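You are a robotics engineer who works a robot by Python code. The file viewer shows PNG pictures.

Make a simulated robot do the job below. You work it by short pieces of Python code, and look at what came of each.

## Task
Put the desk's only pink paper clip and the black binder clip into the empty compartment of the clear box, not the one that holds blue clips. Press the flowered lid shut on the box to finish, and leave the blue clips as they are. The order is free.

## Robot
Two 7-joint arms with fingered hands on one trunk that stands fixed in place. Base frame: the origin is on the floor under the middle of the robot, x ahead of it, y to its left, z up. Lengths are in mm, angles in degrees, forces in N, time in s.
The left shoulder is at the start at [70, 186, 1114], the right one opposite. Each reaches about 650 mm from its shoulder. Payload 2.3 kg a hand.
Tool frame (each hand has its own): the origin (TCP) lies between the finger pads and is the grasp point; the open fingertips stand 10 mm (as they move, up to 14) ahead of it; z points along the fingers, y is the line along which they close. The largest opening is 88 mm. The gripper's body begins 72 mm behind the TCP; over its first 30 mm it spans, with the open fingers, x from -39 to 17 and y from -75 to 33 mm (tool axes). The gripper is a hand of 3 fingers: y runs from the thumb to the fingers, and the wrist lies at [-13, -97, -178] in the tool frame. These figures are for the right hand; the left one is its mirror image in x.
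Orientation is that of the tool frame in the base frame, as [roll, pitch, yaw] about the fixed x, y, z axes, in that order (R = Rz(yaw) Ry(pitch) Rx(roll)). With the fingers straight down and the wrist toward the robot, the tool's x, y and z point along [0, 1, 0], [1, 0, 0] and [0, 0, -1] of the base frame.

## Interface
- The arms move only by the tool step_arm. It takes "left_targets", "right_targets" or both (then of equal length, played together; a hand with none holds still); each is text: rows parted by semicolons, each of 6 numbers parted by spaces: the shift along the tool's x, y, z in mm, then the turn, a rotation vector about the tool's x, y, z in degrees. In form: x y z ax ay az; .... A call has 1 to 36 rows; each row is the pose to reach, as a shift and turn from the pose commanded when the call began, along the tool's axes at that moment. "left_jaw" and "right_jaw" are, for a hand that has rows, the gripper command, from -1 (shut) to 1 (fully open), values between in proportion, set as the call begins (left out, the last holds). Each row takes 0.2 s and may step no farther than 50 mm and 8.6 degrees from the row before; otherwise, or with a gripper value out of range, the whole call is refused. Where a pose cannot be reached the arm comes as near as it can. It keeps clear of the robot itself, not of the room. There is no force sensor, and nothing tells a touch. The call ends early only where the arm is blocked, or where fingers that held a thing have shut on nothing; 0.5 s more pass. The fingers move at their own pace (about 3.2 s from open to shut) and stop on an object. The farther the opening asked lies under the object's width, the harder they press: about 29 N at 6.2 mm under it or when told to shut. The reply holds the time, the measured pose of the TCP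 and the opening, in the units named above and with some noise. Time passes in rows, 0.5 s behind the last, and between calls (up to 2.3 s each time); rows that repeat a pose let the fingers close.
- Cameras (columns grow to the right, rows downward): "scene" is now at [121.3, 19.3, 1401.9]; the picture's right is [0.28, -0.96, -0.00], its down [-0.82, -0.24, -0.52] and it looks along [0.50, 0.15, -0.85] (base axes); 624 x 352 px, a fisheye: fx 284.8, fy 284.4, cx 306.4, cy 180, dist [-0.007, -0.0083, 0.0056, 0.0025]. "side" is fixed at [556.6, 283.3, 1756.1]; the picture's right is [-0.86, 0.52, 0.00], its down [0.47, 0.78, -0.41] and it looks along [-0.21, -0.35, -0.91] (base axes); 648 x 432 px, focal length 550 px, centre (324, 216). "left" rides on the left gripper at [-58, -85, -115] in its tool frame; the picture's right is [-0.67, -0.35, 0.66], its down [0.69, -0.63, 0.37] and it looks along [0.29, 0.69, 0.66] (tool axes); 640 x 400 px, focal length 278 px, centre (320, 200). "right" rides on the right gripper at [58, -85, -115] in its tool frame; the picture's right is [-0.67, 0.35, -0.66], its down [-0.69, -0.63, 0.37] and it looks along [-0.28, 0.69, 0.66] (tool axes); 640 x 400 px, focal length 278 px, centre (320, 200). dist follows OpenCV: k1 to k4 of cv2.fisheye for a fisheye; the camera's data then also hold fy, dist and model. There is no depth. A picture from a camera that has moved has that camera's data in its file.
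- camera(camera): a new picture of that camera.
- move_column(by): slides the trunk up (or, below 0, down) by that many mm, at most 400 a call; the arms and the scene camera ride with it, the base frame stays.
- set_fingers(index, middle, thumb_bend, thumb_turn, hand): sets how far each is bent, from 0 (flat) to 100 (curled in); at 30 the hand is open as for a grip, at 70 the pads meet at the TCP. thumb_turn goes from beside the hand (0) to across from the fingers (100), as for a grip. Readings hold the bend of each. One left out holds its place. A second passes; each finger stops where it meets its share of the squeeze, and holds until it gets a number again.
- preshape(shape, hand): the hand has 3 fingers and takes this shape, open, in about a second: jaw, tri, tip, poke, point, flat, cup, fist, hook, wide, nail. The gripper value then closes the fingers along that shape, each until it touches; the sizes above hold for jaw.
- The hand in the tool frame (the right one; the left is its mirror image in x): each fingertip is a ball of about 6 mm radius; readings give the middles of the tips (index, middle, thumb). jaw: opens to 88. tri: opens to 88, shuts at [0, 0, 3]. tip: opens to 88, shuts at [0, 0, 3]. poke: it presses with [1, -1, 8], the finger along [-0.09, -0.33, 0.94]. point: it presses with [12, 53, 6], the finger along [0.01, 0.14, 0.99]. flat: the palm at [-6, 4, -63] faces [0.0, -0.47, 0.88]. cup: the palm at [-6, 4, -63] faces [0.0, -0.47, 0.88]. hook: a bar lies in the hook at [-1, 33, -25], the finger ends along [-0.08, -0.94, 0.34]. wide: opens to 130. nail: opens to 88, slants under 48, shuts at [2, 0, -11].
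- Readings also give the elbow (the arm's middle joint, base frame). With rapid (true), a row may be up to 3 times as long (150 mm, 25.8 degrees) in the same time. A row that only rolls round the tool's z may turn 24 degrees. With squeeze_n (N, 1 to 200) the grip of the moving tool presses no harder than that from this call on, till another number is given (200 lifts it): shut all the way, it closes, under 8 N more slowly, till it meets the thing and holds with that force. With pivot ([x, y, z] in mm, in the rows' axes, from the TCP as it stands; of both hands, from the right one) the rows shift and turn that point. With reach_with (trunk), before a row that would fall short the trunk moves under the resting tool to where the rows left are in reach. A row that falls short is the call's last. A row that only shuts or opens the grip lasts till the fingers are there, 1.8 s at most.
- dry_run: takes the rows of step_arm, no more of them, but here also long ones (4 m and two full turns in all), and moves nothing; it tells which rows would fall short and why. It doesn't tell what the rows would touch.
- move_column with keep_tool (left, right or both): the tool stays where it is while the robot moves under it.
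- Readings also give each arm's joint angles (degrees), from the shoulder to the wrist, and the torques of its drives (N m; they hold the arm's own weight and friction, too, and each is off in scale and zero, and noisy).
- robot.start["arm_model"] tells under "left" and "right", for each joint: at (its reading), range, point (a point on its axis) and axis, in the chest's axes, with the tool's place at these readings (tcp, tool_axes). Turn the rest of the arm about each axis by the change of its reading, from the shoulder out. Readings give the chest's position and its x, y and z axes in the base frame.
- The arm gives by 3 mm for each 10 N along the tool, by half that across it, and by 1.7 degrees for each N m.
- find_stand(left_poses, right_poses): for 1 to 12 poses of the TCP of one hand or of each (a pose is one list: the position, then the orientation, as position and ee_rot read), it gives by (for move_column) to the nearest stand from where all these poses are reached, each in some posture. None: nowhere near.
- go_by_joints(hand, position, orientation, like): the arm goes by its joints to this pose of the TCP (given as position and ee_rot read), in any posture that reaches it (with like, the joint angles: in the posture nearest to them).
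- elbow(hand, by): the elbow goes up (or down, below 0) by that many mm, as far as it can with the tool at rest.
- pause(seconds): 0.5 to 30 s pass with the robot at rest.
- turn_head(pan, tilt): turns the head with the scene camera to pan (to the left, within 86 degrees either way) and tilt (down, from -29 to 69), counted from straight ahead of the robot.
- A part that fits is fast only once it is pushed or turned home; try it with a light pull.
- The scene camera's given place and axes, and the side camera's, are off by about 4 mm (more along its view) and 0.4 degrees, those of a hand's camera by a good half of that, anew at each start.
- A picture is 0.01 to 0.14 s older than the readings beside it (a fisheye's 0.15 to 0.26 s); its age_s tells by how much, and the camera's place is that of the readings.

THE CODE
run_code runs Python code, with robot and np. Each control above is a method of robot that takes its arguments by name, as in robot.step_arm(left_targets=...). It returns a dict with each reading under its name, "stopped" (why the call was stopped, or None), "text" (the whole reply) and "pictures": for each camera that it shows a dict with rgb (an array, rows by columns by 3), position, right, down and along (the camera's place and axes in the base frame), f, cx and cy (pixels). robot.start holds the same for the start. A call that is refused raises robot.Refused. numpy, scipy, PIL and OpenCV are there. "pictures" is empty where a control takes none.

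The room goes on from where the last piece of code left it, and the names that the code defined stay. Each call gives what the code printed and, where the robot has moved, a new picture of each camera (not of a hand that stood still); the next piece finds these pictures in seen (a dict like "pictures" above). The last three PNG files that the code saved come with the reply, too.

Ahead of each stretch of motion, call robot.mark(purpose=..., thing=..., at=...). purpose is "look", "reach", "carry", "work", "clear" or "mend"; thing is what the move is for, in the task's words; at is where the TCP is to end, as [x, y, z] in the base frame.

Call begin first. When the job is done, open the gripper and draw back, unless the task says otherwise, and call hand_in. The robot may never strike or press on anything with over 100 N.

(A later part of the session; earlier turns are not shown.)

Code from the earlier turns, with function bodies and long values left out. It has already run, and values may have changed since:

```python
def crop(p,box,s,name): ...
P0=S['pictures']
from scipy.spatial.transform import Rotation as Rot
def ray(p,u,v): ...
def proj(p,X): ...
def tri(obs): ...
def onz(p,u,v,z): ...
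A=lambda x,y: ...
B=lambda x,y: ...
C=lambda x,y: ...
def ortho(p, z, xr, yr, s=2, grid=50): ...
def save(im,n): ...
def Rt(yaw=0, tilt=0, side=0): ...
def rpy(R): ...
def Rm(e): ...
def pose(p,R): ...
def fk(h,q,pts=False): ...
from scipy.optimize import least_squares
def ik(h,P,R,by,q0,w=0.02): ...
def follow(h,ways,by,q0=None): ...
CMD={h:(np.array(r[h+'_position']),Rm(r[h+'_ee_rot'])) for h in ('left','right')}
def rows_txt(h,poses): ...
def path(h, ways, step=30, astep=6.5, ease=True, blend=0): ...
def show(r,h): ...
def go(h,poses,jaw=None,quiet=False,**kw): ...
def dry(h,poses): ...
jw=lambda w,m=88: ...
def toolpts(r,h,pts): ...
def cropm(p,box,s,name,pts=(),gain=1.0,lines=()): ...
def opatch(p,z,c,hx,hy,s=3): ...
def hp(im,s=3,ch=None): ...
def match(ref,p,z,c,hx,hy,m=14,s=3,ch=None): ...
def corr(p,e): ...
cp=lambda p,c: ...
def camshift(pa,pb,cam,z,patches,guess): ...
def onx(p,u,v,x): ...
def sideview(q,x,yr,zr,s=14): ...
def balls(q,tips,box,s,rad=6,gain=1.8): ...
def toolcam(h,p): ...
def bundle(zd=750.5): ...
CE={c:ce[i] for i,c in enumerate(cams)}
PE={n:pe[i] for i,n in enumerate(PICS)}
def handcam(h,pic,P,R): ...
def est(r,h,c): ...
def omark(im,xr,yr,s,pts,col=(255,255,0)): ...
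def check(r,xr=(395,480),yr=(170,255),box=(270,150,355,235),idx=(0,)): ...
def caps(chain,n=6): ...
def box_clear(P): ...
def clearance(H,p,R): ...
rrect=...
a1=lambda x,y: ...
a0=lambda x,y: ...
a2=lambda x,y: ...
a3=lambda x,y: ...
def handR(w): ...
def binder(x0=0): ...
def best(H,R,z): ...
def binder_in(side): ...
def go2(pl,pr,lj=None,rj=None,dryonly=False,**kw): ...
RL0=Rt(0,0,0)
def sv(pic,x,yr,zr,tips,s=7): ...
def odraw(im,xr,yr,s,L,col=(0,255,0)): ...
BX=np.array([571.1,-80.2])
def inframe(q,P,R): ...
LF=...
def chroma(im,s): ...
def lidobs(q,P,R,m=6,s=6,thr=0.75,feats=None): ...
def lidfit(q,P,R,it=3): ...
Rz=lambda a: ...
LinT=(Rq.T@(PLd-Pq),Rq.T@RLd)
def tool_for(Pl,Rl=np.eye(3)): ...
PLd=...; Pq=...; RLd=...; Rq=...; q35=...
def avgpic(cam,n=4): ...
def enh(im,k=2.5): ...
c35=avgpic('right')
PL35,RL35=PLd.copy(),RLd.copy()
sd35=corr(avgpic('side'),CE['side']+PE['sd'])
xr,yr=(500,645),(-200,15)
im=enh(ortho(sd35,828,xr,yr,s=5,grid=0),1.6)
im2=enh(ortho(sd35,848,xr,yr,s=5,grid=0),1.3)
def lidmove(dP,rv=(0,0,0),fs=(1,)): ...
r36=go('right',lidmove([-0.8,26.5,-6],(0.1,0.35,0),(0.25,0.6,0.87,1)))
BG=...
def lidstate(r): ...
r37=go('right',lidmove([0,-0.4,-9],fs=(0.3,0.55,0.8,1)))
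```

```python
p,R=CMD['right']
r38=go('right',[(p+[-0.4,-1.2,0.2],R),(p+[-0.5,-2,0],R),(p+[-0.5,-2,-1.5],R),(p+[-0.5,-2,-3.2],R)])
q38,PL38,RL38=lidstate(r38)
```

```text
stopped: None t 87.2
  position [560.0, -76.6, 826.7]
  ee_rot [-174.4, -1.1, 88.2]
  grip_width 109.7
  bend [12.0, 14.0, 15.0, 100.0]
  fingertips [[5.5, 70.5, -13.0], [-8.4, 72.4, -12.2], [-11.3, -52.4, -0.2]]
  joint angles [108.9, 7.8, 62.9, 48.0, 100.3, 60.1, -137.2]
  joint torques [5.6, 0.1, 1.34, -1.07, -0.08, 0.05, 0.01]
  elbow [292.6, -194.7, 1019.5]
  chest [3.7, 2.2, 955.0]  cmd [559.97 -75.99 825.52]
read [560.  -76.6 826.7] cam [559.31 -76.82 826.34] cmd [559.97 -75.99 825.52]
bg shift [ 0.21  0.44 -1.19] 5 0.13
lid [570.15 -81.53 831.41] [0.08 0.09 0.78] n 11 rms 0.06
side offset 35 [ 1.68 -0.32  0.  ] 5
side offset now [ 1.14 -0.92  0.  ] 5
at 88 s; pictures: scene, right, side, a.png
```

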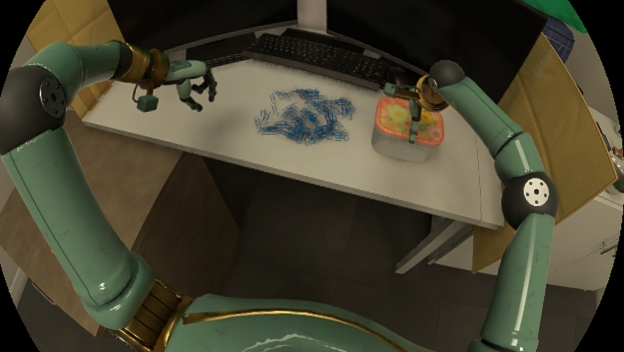

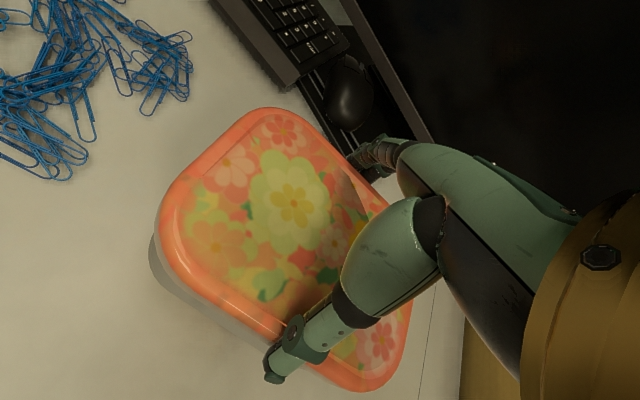

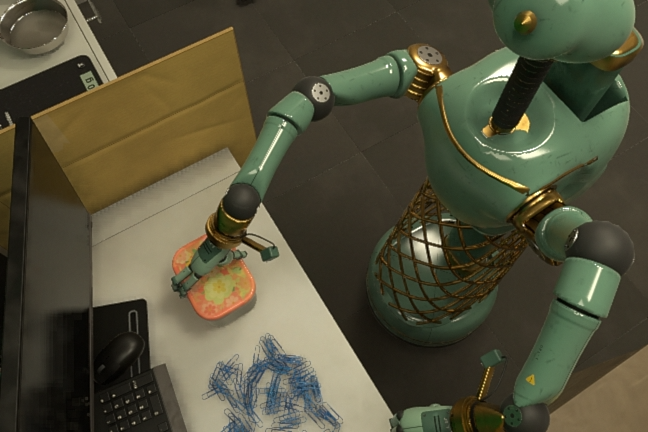

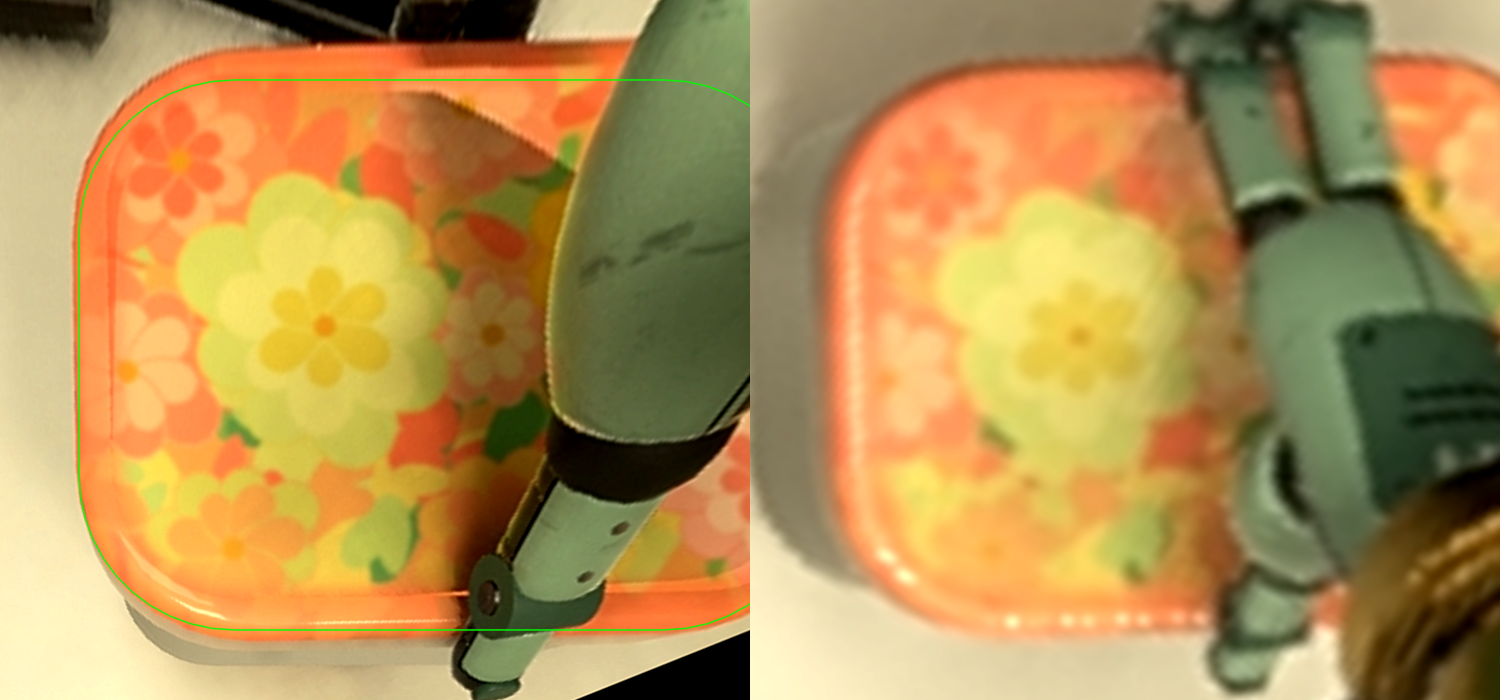

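```python
robot.mark(purpose='reach',thing='flowered lid',at=[570,-80,842])
CMD['right']=(np.array([560.0,-76.6,824.3]),CMD['right'][1])
p,R=CMD['right'];keep=CMD['right']
first=[(p+[0.3,0,0.7],R),(p+[1,0,1.5],R),(p+[2,0,2.5],R),(p+[3,0,6],R),(p+[4,0,13],R)]
CMD['right']=first[-1];rest=path('right',[([569,-80.3,853],RL0)],step=9,astep=2.5);CMD['right']=keep
r39=go('right',first+rest,jaw=1,quiet=True)
c39=avgpic('right',2);sd39=corr(avgpic('side'),CE['side']+PE['sd']);sc39=avgpic('scene')
r40=robot.set_fingers(index=67,middle=67,thumb_bend=67,thumb_turn=97,hand='right');show(r40,'right')
def regcam(r,c):
    Pq,Rq=est(r,'right',c);q=handcam('right',c,Pq,Rq);ob=[]
    for cc,hx,hy in BG:
        m=match(q35,q,751,np.array(cc,float),hx,hy,m=8)
        if m and m[1]>0.75: ob.append(([cc[0],cc[1],751],m[0]))
    f=lambda d:np.concatenate([proj(handcam('right',c,Pq+d,Rq),X)[0]-uv for X,uv in ob])
    s=least_squares(f,np.zeros(3));print('bg',Pq+s.x,len(ob),s.fun.std().round(2))
    return handcam('right',c,Pq+s.x,Rq),Pq+s.x,Rq
q39,P39,R39=regcam(r39,c39);PL39,RL39=lidfit(q39,PL38,RL38)
def sideoff(sq,P_,R_):
    ob=lidobs(sq,P_,R_,thr=0.7,feats=[LF[i] for i in(0,2,5,6,7)]);o=np.mean([onz(inframe(sq,P_,R_),*uv,0)-X for X,uv in ob],0);print('side offset',o,len(ob));return o
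sideoff(sd39,PL38,RL38)
cropm(sc39,(360,80,460,175),10,'a.png',gain=1.3);
```

```text
stopped: None t 91.5
  position [568.6, -79.5, 852.3]
  ee_rot [179.7, 0.1, 89.9]
  grip_width 76.5
  bend [27.0, 24.0, 33.0, 98.0]
  fingertips [[8.5, 54.8, -1.8], [-10.4, 58.5, -1.7], [2.3, -35.9, 4.6]]
  joint angles [113.4, 10.0, 61.8, 53.9, 96.5, 57.1, -134.3]
  joint torques [7.88, 0.36, 2.14, -1.39, -0.21, -0.33, 0.09]
  elbow [286.6, -205.1, 1034.6]
  chest [4.8, -0.0, 954.2]  cmd [569.  -80.3 853. ]
read [568.6 -79.5 852.5] cam [568.6  -80.25 853.4 ] cmd [569.  -80.3 853. ]
bg [568.26 -80.54 852.95] 5 0.0
lid [569.91 -81.67 832.32] [-0.32  0.1   0.81] n 11 rms 0.0
side offset [ 1.18 -0.85  0.  ] 5
at 91 s; pictures: scene, right, side, a.png
```

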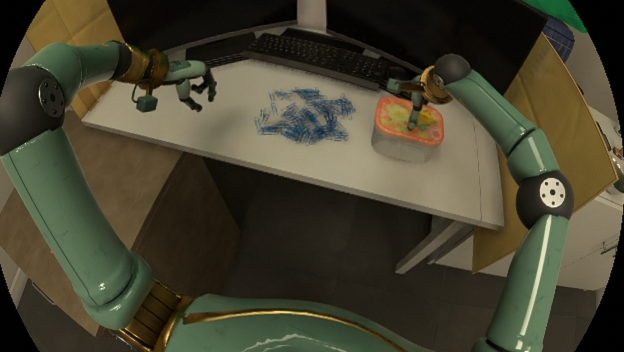

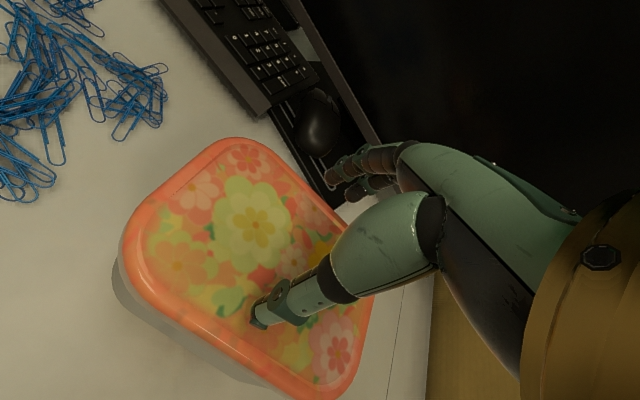

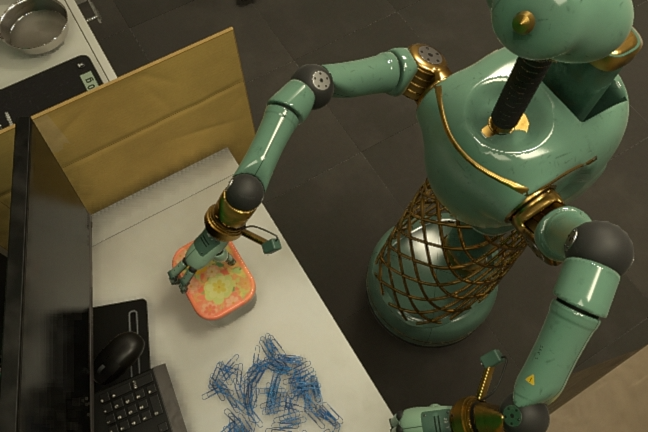

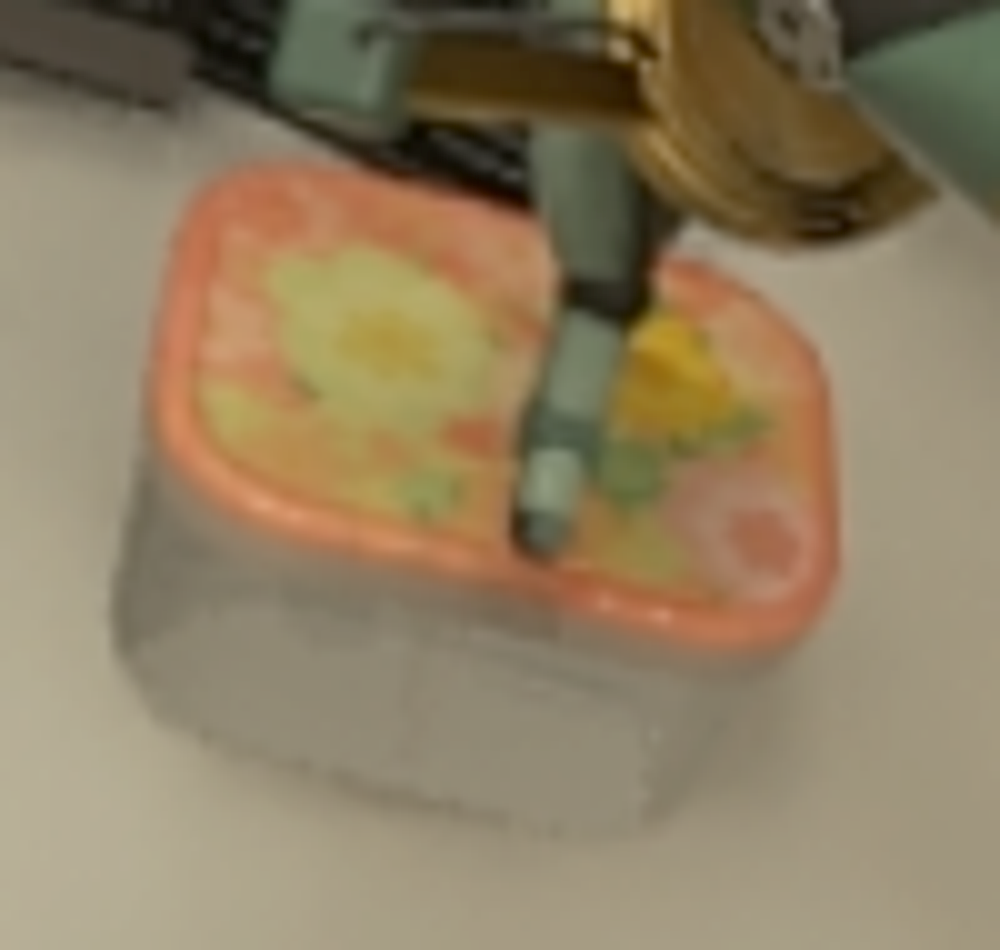

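```python
CMD['right']=(np.array([568.5,-80.2,852.7]),R39)
robot.mark(purpose='work',thing='flowered lid',at=[570,-80.5,831])
r41=go('right',[(np.array([569.3,-80.4,z]),RL0) for z in (849,845)])
ft=np.array(r41['right_fingertips'])
if np.abs(ft[:,1]).max()<18:
    cx=569.9-ft[:,1].mean();cy=-81.7-ft[:,0].mean()
    r42=go('right',[(np.array([cx,cy,z]),RL0) for z in (842,839,836,833,830.5,829.5)])
    c42=avgpic('right',2);q42,P42,R42=regcam(r42,c42);PL42,RL42=lidfit(q42,PL38,RL38)
    sd42=corr(avgpic('side'),CE['side']+PE['sd']);sideoff(sd42,PL38,RL38)
```

```text
stopped: None t 92.4
  position [568.9, -81.7, 846.6]
  ee_rot [-179.6, -0.3, 89.9]
  grip_width 43.6
  bend [39.0, 35.0, 37.0, 99.0]
  fingertips [[8.1, 39.2, 3.7], [-11.3, 45.3, 3.7], [1.9, -17.9, 4.4]]
  joint angles [112.2, 9.7, 61.9, 52.6, 96.9, 56.9, -135.2]
  joint torques [7.42, -0.1, 2.1, -1.63, -0.22, -0.4, 0.08]
  elbow [286.3, -204.7, 1032.3]
  chest [4.6, -0.0, 954.2]  cmd [569.3 -80.4 845. ]
at 92 s; pictures: scene, right, side
```

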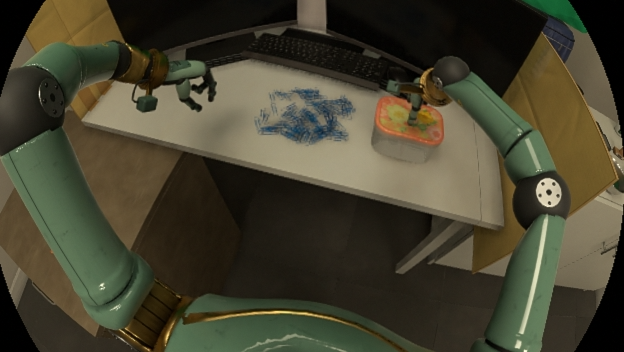

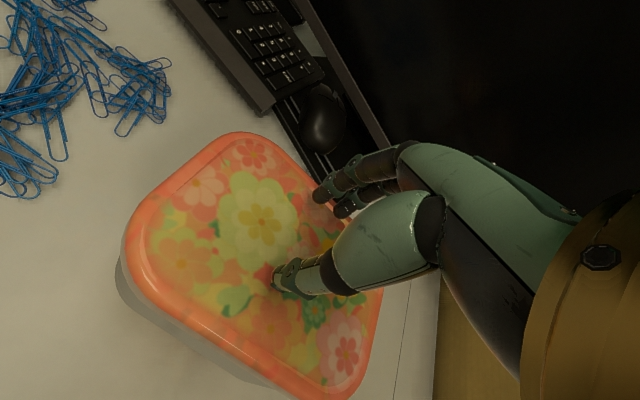

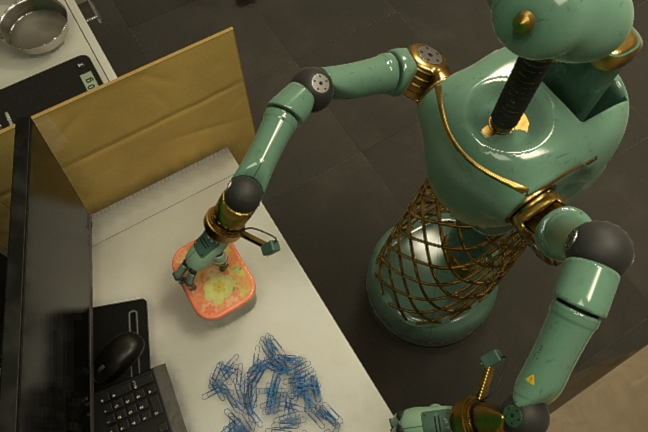

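```python
r41=go('right',[(np.array([569.3-4*f,-80.4,845-1*f]),RL0) for f in np.linspace(0,1,8)[1:]])
```

```text
stopped: None t 96.3
  position [567.5, -81.0, 846.4]
  ee_rot [179.7, -0.1, 89.9]
  grip_width 4.9
  bend [67.0, 50.0, 66.0, 100.0]
  fingertips [[4.5, 8.9, 4.2], [-10.5, 27.0, 6.2], [2.9, -11.5, 3.8]]
  joint angles [113.1, 10.8, 61.3, 55.8, 95.7, 56.1, -132.9]
  joint torques [4.52, 0.18, 0.93, 0.2, 0.51, 0.45, 0.07]
  elbow [284.6, -207.4, 1035.7]
  chest [4.3, 0.8, 953.9]  cmd [565.3 -80.4 844. ]
at 96 s; pictures: scene, right, side
```

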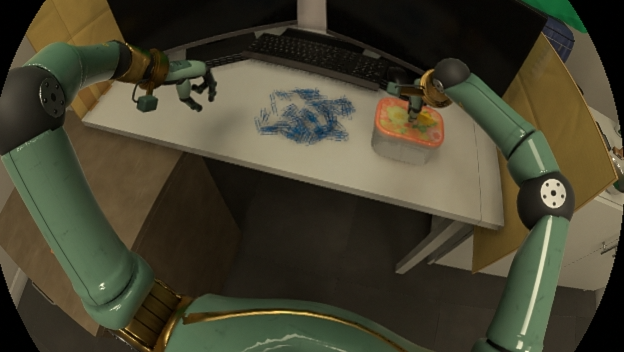

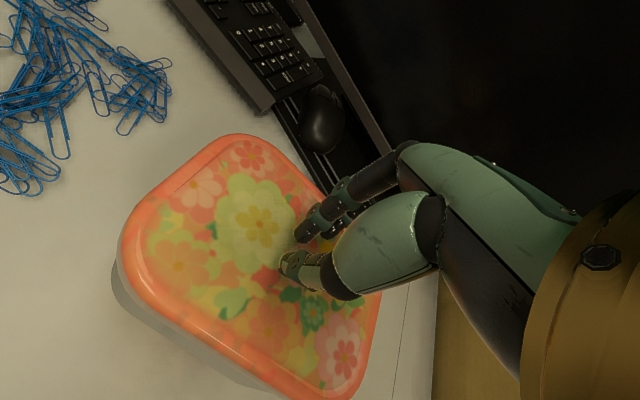

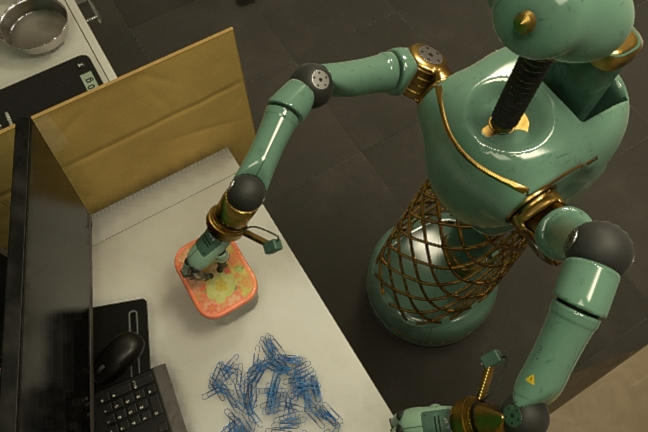

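```python
c41=avgpic('right',2);q41,P41,R41=regcam(r41,c41);PL41,RL41=lidfit(q41,PL38+[-3,0,0],RL38)
sd41=corr(avgpic('side'),CE['side']+PE['sd']);sideoff(sd41,PL41,RL41)
print([P41+R41@v for v in r41['right_fingertips']])
save(np.hstack([cropm(sc39,(360,80,460,175),7,None,gain=1.3),cropm(avgpic('scene'),(360,80,460,175),7,None,gain=1.3)]),'a.png')
```

```text
read [567.5 -81.  846.4] cam [566.4  -81.25 848.65] cmd [565.3 -80.4 844. ]
bg [565.87 -80.45 845.88] 5 0.21
lid [565.74 -81.86 831.62] [-0.08  0.01  0.53] n 9 rms 0.0
side offset [ 1.24 -0.78  0.  ] 5
[array([574.8 , -75.96, 841.74]), array([592.88, -90.99, 839.8 ]), array([554.39, -77.53, 842.03])]
at 99 s; pictures: a.png
```

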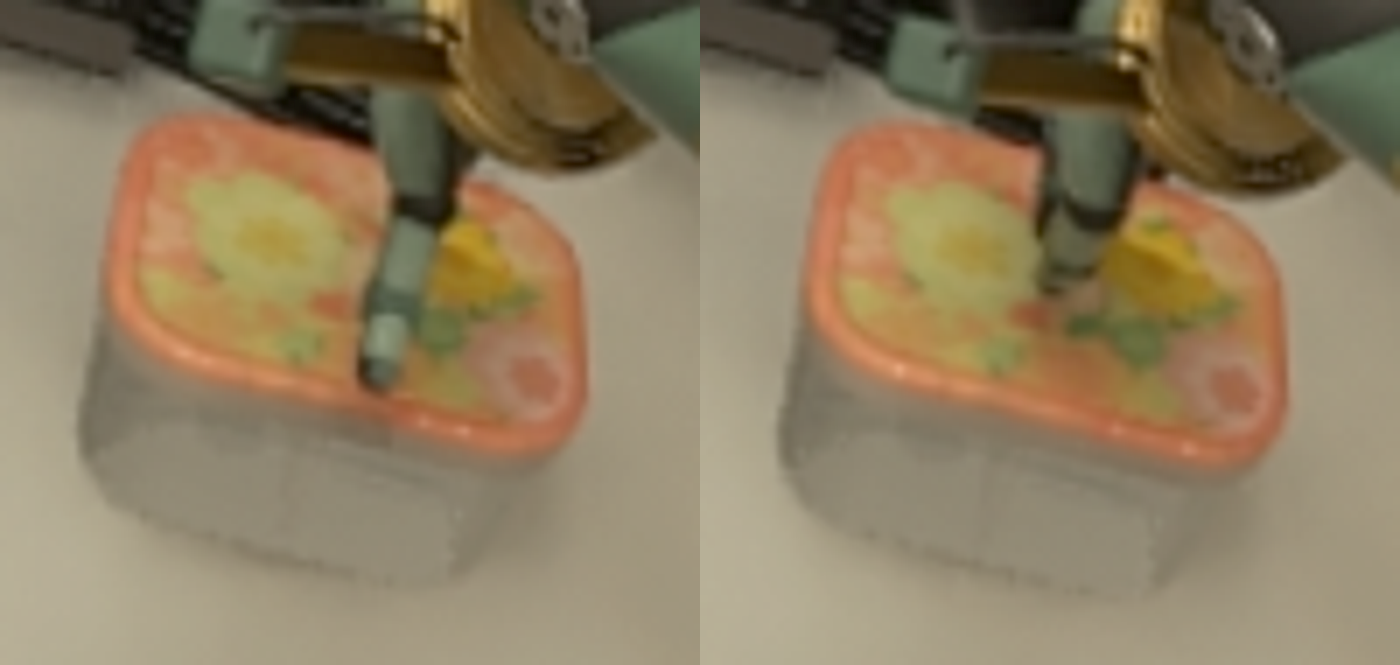

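```python
p,R=CMD['right']
r42=go('right',[(p+[dx,0,dz],R) for dx,dz in ((0.6,-2),(1,-4.5),(1,-7),(1,-9.5),(1,-11))])
c42=avgpic('right',2);q42,P42,R42=regcam(r42,c42);PL42,RL42=lidfit(q42,PL41,RL41)
sd42=corr(avgpic('side'),CE['side']+PE['sd']);sideoff(sd42,PL41,RL41)
```

```text
stopped: None t 103.0
  position [566.7, -82.6, 843.3]
  ee_rot [178.8, -0.1, 89.9]
  grip_width 4.6
  bend [67.0, 51.0, 66.0, 100.0]
  fingertips [[4.5, 8.9, 4.2], [-10.0, 27.8, 4.8], [2.6, -9.7, 3.3]]
  joint angles [112.1, 10.5, 61.0, 55.1, 94.9, 54.8, -132.7]
  joint torques [-4.1, -1.13, -1.28, 2.19, 1.47, 1.7, -0.02]
  elbow [286.5, -207.2, 1032.0]
  chest [0.2, 2.0, 953.5]  cmd [566.3 -80.4 833. ]
read [566.7 -82.6 843.3] cam [565.88 -81.06 844.71] cmd [566.3 -80.4 833. ]
bg [566.02 -80.62 843.91] 5 0.19
lid [565.74 -82.03 831.62] [-0.08  0.01  0.53] n 9 rms 0.0
side offset [ 1.24 -0.78  0.  ] 5
at 103 s; pictures: scene, side
```

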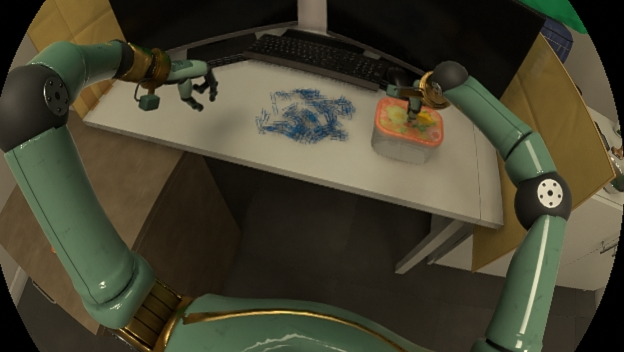

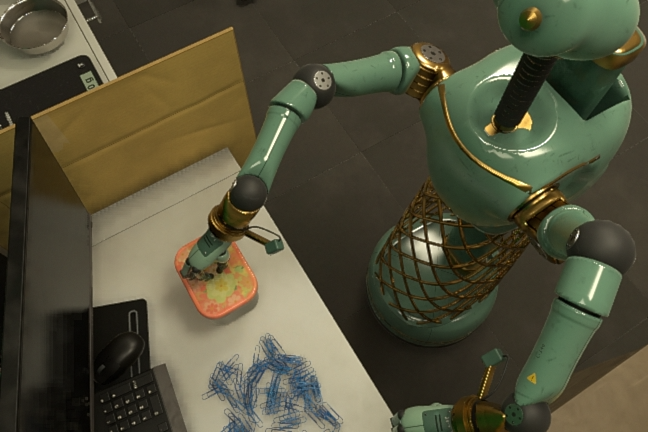

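```python
p,R=CMD['right']
r43=go('right',[(p+[0,0,dz],R) for dz in (-2.5,-5,-7)])
c43=avgpic('right',2);q43,P43,R43=regcam(r43,c43);PL43,RL43=lidfit(q43,PL41+[0.3,0.3,-0.5],RL41)
sd43=corr(avgpic('side'),CE['side']+PE['sd']);sideoff(sd43,PL41,RL41)
```

```text
stopped: None t 106.8
  position [567.8, -81.9, 842.3]
  ee_rot [178.4, -0.6, 89.8]
  grip_width 4.8
  bend [66.0, 52.0, 65.0, 99.0]
  fingertips [[4.6, 10.1, 3.7], [-9.6, 26.4, 3.7], [3.3, -9.7, 1.8]]
  joint angles [111.8, 10.7, 61.0, 55.1, 94.7, 54.1, -132.4]
  joint torques [-10.18, -2.06, -3.17, 5.47, 2.69, 3.14, -0.28]
  elbow [285.5, -209.3, 1027.6]
  chest [-1.6, 1.2, 955.0]  cmd [566.3 -80.4 826. ]
read [567.8 -81.9 842.3] cam [567.47 -82.13 844.62] cmd [566.3 -80.4 826. ]
bg [566.65 -80.84 842.86] 5 0.18
lid [565.3  -81.81 831.41] [0.   0.17 0.42] n 9 rms 0.0
side offset [ 0.84 -0.55  0.  ] 5
at 107 s; pictures: scene, side
```

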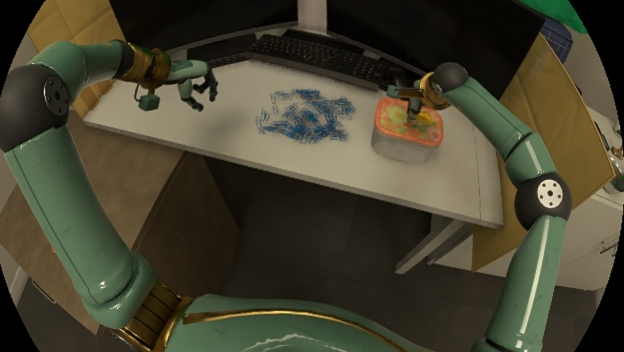

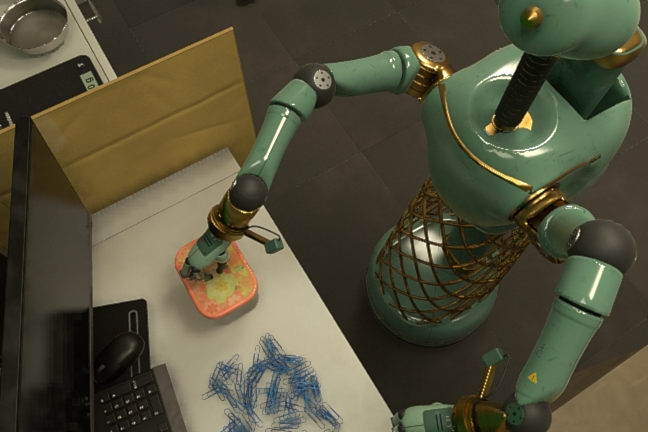

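```python
robot.mark(purpose='reach',thing='flowered lid',at=[559,-77,818])
p,R=CMD['right'];Rg=Rt(0,-4.8)
ps=[(p+[0,0,7],R),(p+[0,0,16],R),(p+[0,0,25],R),(p+[-2.5,1.2,31],Rt(0,-2)),(p+[-5.5,2.8,32],Rt(0,-4)),(np.array([559.3,-76.9,857]),Rg)]
r44=go('right',ps,quiet=True)
r44=robot.preshape(shape='wide',hand='right');show(r44,'right')
c44=avgpic('right',2);q44,P44,R44=regcam(r44,c44);PL44,RL44=lidfit(q44,PL41,RL41)
sd44=corr(avgpic('side'),CE['side']+PE['sd']);sideoff(sd44,PL41,RL41)
print([P44+R44@v for v in r44['right_fingertips']])
```

```text
stopped: None t 109.7
  position [559.3, -77.3, 858.9]
  ee_rot [-175.2, -0.1, 89.8]
  grip_width 113.4
  bend [24.0, 23.0, 8.0, 100.0]
  fingertips [[4.9, 60.2, -4.7], [-9.2, 60.8, -4.2], [0.6, -59.5, -3.8]]
  joint angles [112.3, 7.2, 64.8, 46.0, 101.6, 63.9, -141.4]
  joint torques [7.87, 0.47, 1.98, -1.32, -0.18, -0.35, 0.09]
  elbow [284.8, -195.9, 1029.9]
  chest [6.2, 1.3, 951.9]  cmd [559.3 -76.9 857. ]
read [559.3 -77.3 858.9] cam [559.5  -76.75 858.67] cmd [559.3 -76.9 857. ]
bg [558.42 -76.84 858.77] 5 0.17
lid [564.51 -81.9  832.25] [-0.16  0.02  0.38] n 11 rms 0.0
side offset [ 0.55 -0.69  0.  ] 4
[array([618.81, -72.15, 858.42]), array([619.32, -86.25, 857.85]), array([499.44, -76.05, 867.54])]
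at 110 s; pictures: scene, right, side
```

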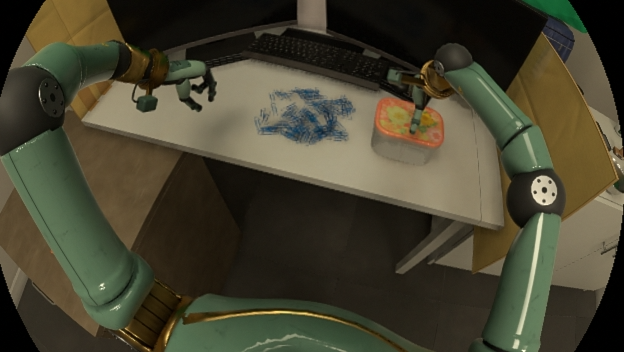

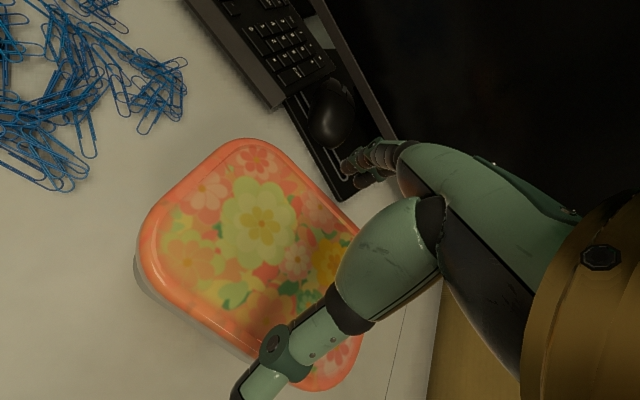

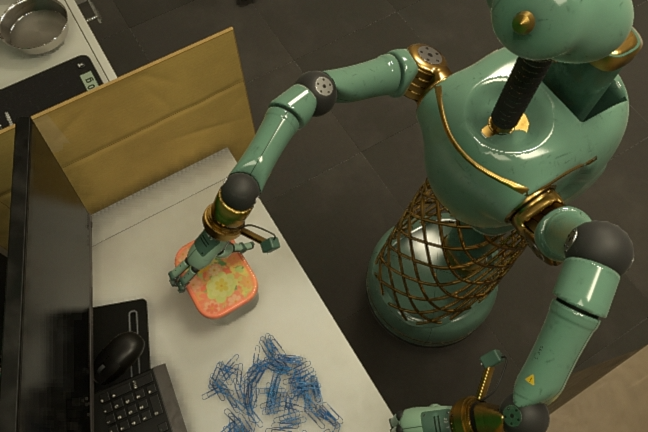

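```python
CMD['right']=(P44,R44)
r45=go('right',path('right',[([558.2,-77,817.8],Rt(0.3,-4.8))],step=9))
r46=robot.set_fingers(thumb_bend=45,hand='right');show(r46,'right')
c46=avgpic('right',2);q46,P46,R46=regcam(r46,c46);PL46,RL46=lidfit(q46,PL44+[2,0,0],RL44)
sd46=avgpic('side');sc46=avgpic('scene');lf46=avgpic('left')
print([P46+R46@v for v in r46['right_fingertips']])
```

```text
stopped: None t 111.7
  position [559.2, -77.7, 817.2]
  ee_rot [-175.2, -0.1, 90.4]
  grip_width 129.6
  bend [13.0, 15.0, 0.0, 100.0]
  fingertips [[4.7, 69.5, -11.9], [-9.2, 71.4, -12.0], [-0.2, -70.4, -12.3]]
  joint angles [108.8, 9.1, 62.3, 51.9, 98.2, 58.1, -136.5]
  joint torques [8.32, 0.81, 2.04, -1.06, -0.18, -0.28, 0.1]
  elbow [288.3, -202.0, 1017.8]
  chest [6.2, 1.3, 951.9]  cmd [558.2 -77.  817.8]
stopped: None t 112.9
  position [557.6, -77.8, 818.1]
  ee_rot [-174.9, 0.0, 90.4]
  grip_width 114.1
  bend [9.0, 13.0, 21.0, 100.0]
  fingertips [[6.6, 73.6, -15.8], [-9.6, 73.7, -12.2], [-12.7, -52.7, -2.6]]
  joint angles [108.7, 8.9, 62.5, 51.3, 98.5, 58.5, -137.0]
  joint torques [6.6, 0.18, 1.77, -1.41, -0.28, -0.21, -0.01]
  elbow [289.6, -199.2, 1017.4]
  chest [3.6, 2.9, 953.0]  cmd [558.2 -77.  817.8]
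read [557.6 -77.8 818.1] cam [558.07 -75.98 819.98] cmd [558.2 -77.  817.8]
bg [557.64 -77.28 818.24] 5 0.22
lid [570.45 -85.47 832.3 ] [-0.08 -0.63  4.44] n 11 rms 0.06
[array([632.31, -70.16, 827.43]), array([632.2 , -86.36, 823.84]), array([505.47, -90.34, 825.51])]
at 113 s; pictures: scene, right, side
```

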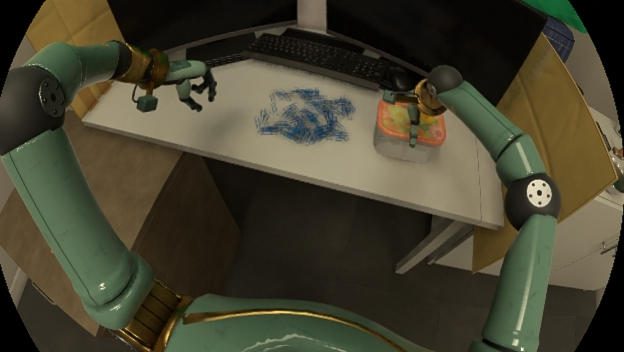

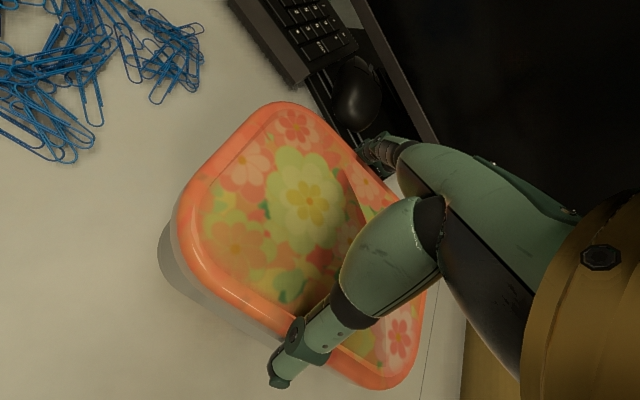

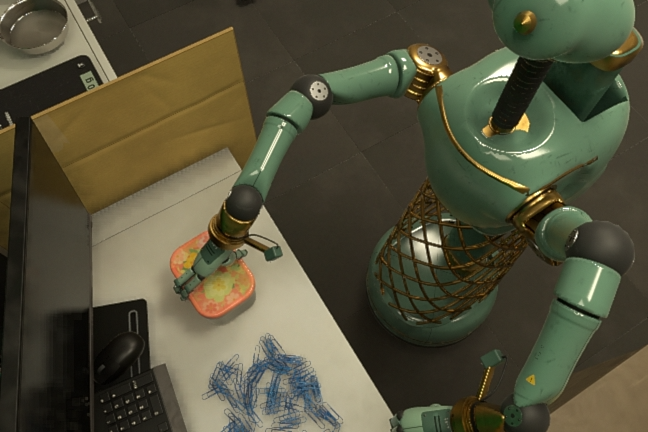

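```python
robot.mark(purpose='work',thing='flowered lid',at=[558,-77,825])
p,R=CMD['right']
r47=go('right',[(p+[0,0,z],R) for z in (2,5,7.5)])
c47=avgpic('right',2);q47,P47,R47=regcam(r47,c47);PL47,RL47=lidfit(q47,PL46+[0,0,6],RL46)
sd47=avgpic('side');sc47=avgpic('scene');lf47=avgpic('left')
save(np.vstack([np.hstack([cropm(a,(140,190,300,350),3,None,gain=1.3),cropm(b,(365,90,445,170),6,None,gain=1.3),np.vstack([cropm(c,(395,0,515,60),4,None,gain=1.3),cropm(d,(185,292,265,332),6,None,gain=1.3)])]) for a,b,c,d in((c46,sc46,lf46,sd46),(c47,sc47,lf47,sd47))]),'a.png')
```

```text
stopped: None t 114.2
  position [559.6, -77.4, 822.4]
  ee_rot [-175.0, -0.1, 90.4]
  grip_width 113.0
  bend [9.0, 13.0, 17.0, 100.0]
  fingertips [[6.6, 73.6, -15.8], [-9.8, 73.9, -12.7], [-12.3, -51.6, -1.1]]
  joint angles [109.3, 8.9, 62.8, 51.1, 98.7, 59.0, -137.4]
  joint torques [8.04, -0.06, 2.44, -1.64, -0.2, -0.33, 0.06]
  elbow [288.7, -200.9, 1019.4]
  chest [5.4, 1.1, 955.2]  cmd [558.2 -77.  825.3]
read [559.6 -77.4 822.4] cam [559.28 -76.86 823.51] cmd [558.2 -77.  825.3]
bg [558.55 -77.57 822.99] 5 0.2
lid [571.6  -85.49 835.95] [-0.43 -2.29  4.24] n 11 rms 0.0
at 114 s; pictures: scene, right, side, a.png
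```

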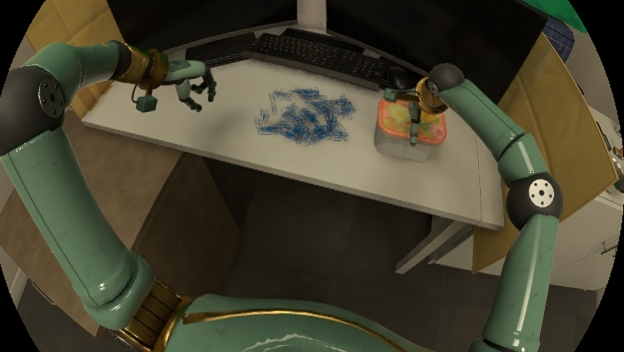

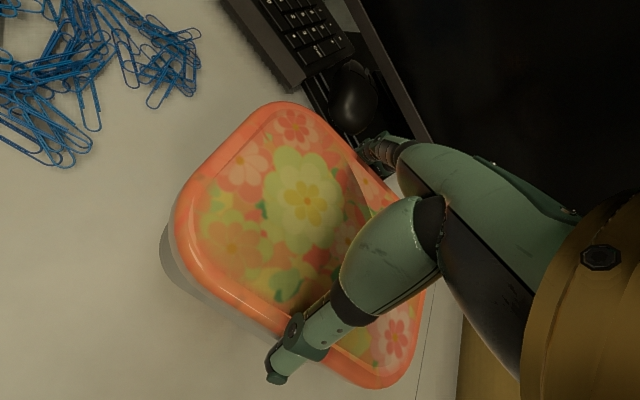

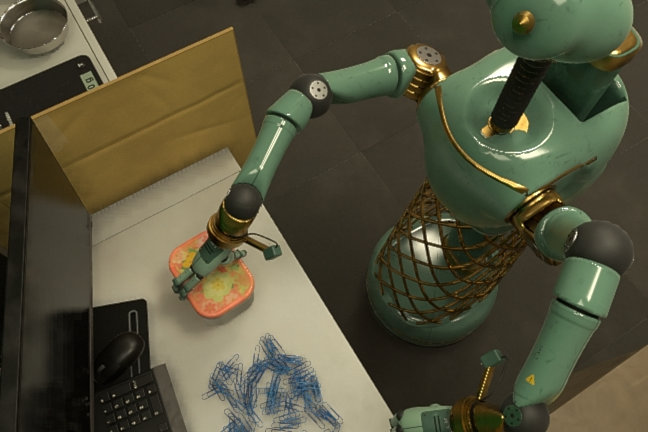

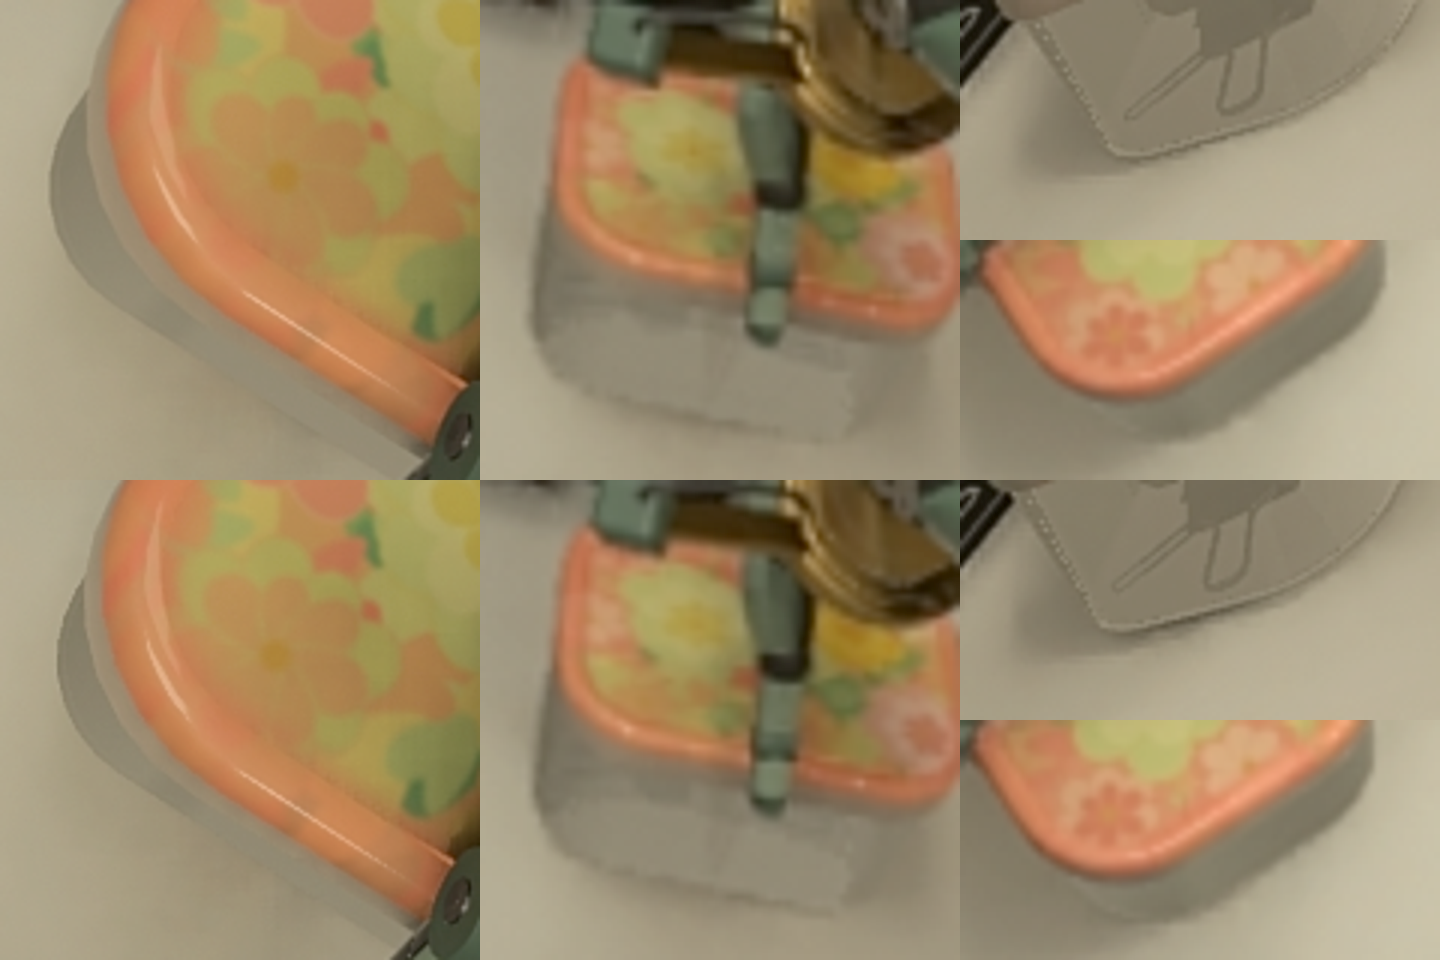

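```python
rows=[]
lq=cp(lf46,'left')
for q,l_,s_,PL,RL_ in((q46,lf46,sd46,PL46,RL46),(q47,lf47,sd47,PL47,RL47)):
    ql=dict(lq);ql['rgb']=l_['rgb']
    m=match(lq,ql,751,np.array([548.,62]),16,16,m=6);print('left cam background shift',m[1:] if m else None)
    ql['position']=ql['position']-np.r_[m[2],0]
    rows.append(np.hstack([enh(ortho(inframe(k,PL,RL_),-81,(-75,70),(-20,100),s=4,grid=10),2) for k in(q,ql,corr(s_,CE['side']+PE['sd']))]))
save(np.vstack(rows),'a.png')
```

```text
left cam background shift (np.float32(1.0), array([0., 0.]))
left cam background shift (np.float32(0.9127735), array([-0.33,  0.  ]))
at 114 s; pictures: a.png
```

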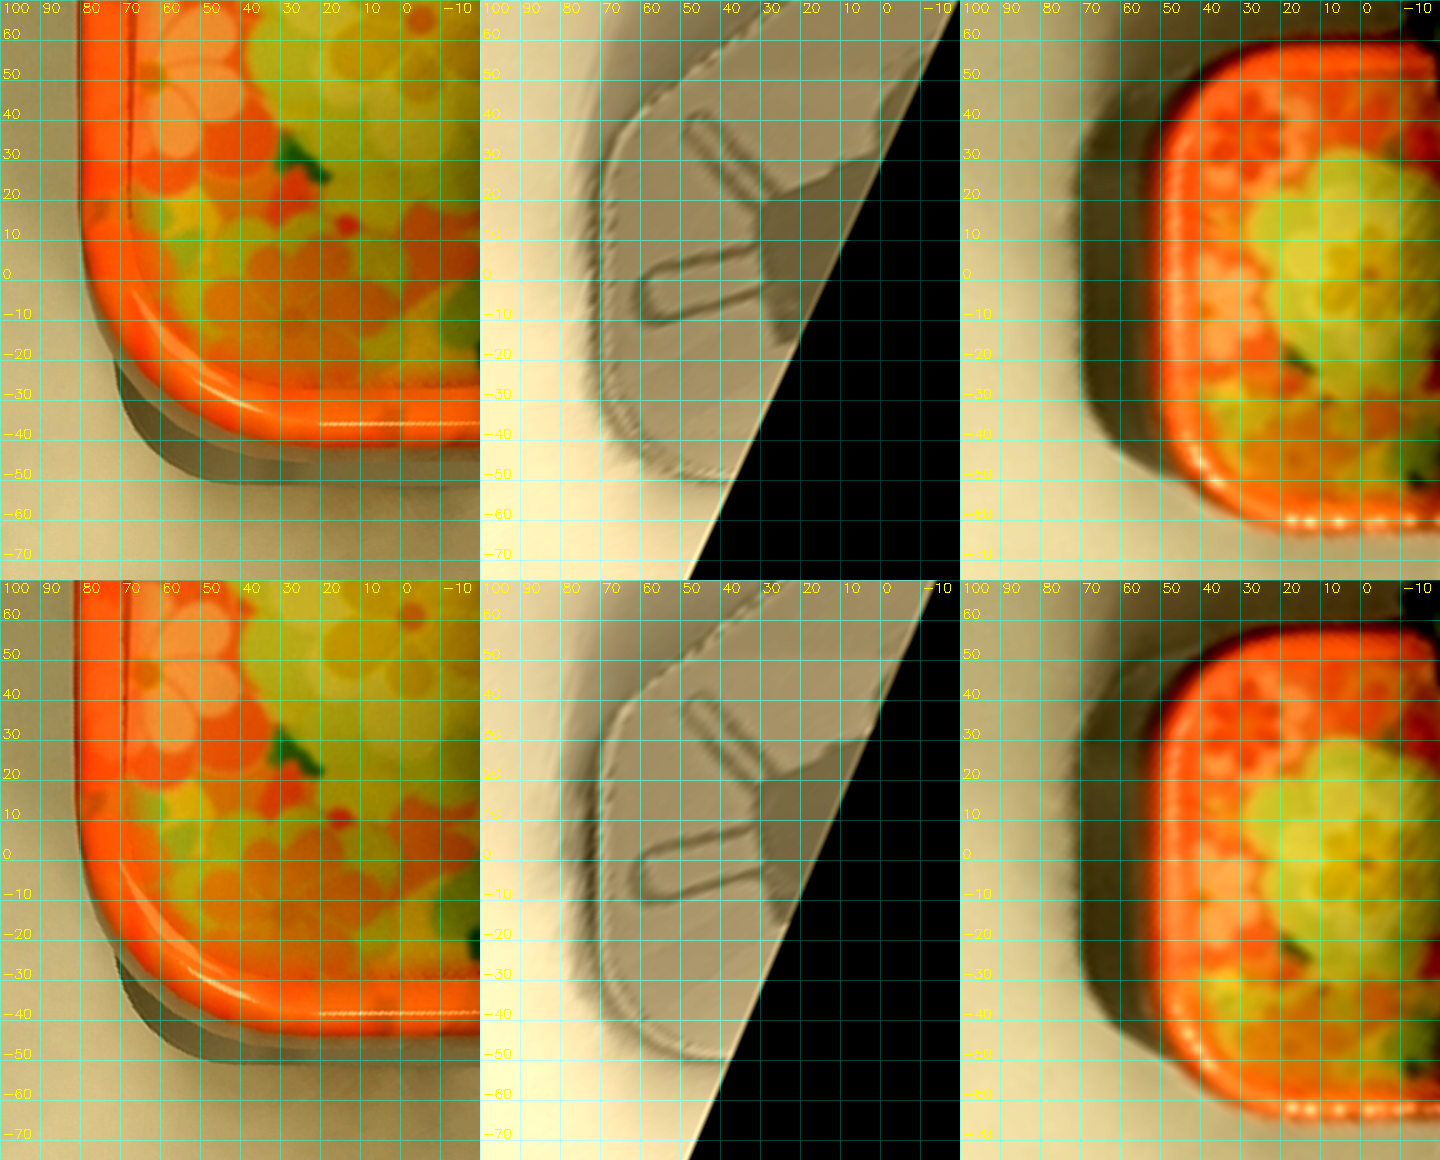

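```python
robot.mark(purpose='carry',thing='clear box',at=[558,-76,819])
LinT=(R47.T@(PL47-P47),R47.T@RL47)
r48=go('right',lidmove([0,1.5,-5],(0.3,1.2,-1.5),(0.4,0.8,1)),quiet=True)
robot.mark(purpose='clear',thing='flowered lid',at=[400,-220,940])
p,R=CMD['right'];keep=CMD['right']
first=[(p+[0.5,0,0],R),(p+[1.5,0,0.3],R),(p+[2.5,0,0.8],R),(p+[3.5,0,1.5],R),(p+[4.5,0,4],R),(p+[5,0,12],R),(p+[5,0,26],R)]
CMD['right']=first[-1];rest=path('right',[(p+[0,0,55],R),([400,-220,940],Rt(0,0))],step=32,blend=1.0);CMD['right']=keep
t=robot.dry_run(right_targets=rows_txt('right',first+rest))['text'];print(t)
if t.startswith('every'):
    r49=go('right',first+rest,jaw=1)
    cf=avgpic('right');sf=avgpic('side');scf=avgpic('scene');lff=avgpic('left')
    Pq,Rq=est(r49,'right',cf);qf=handcam('right',cf,Pq,Rq);lidfit(qf,PL46,Rz(3))
    cropm(cf,(60,0,340,200),4,'a.png',gain=1.4)
    save(np.hstack([cropm(P0['side'],(150,210,390,432),3,None,gain=1.2),cropm(sf,(150,210,390,432),3,None,gain=1.2)]),'b.png')
```

```text
every row is in reach
right fingertips at the last pose, as now bent (base frame): [[476.0, -215.0, 954.0], [476.0, -230.0, 952.0], [350.0, -234.0, 940.0]]
stopped: None t 118.8
  position [400.8, -223.1, 939.6]
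  ee_rot [-179.7, -0.2, 90.4]
  grip_width 130.0
  bend [13.0, 15.0, 0.0, 100.0]
  fingertips [[5.3, 71.5, -12.1], [-9.4, 71.0, -10.3], [0.5, -71.2, -12.8]]
  joint angles [149.8, 59.6, 59.4, 110.9, 97.4, 75.8, -132.9]
  joint torques [3.72, -2.71, 2.78, -1.0, -0.25, -0.3, 0.12]
  elbow [147.3, -372.6, 1063.8]
  chest [4.3, 0.3, 955.1]  cmd [ 400. -220.  940.]
read [ 400.8 -223.1  939.6] cam [ 400.9  -222.41  940.45] cmd [ 400. -220.  940.]
lid [574.94 -82.83 831.24] [-0.04  0.01  3.19] n 11 rms 0.07
at 119 s; pictures: scene, right, side, a.png, b.png
```

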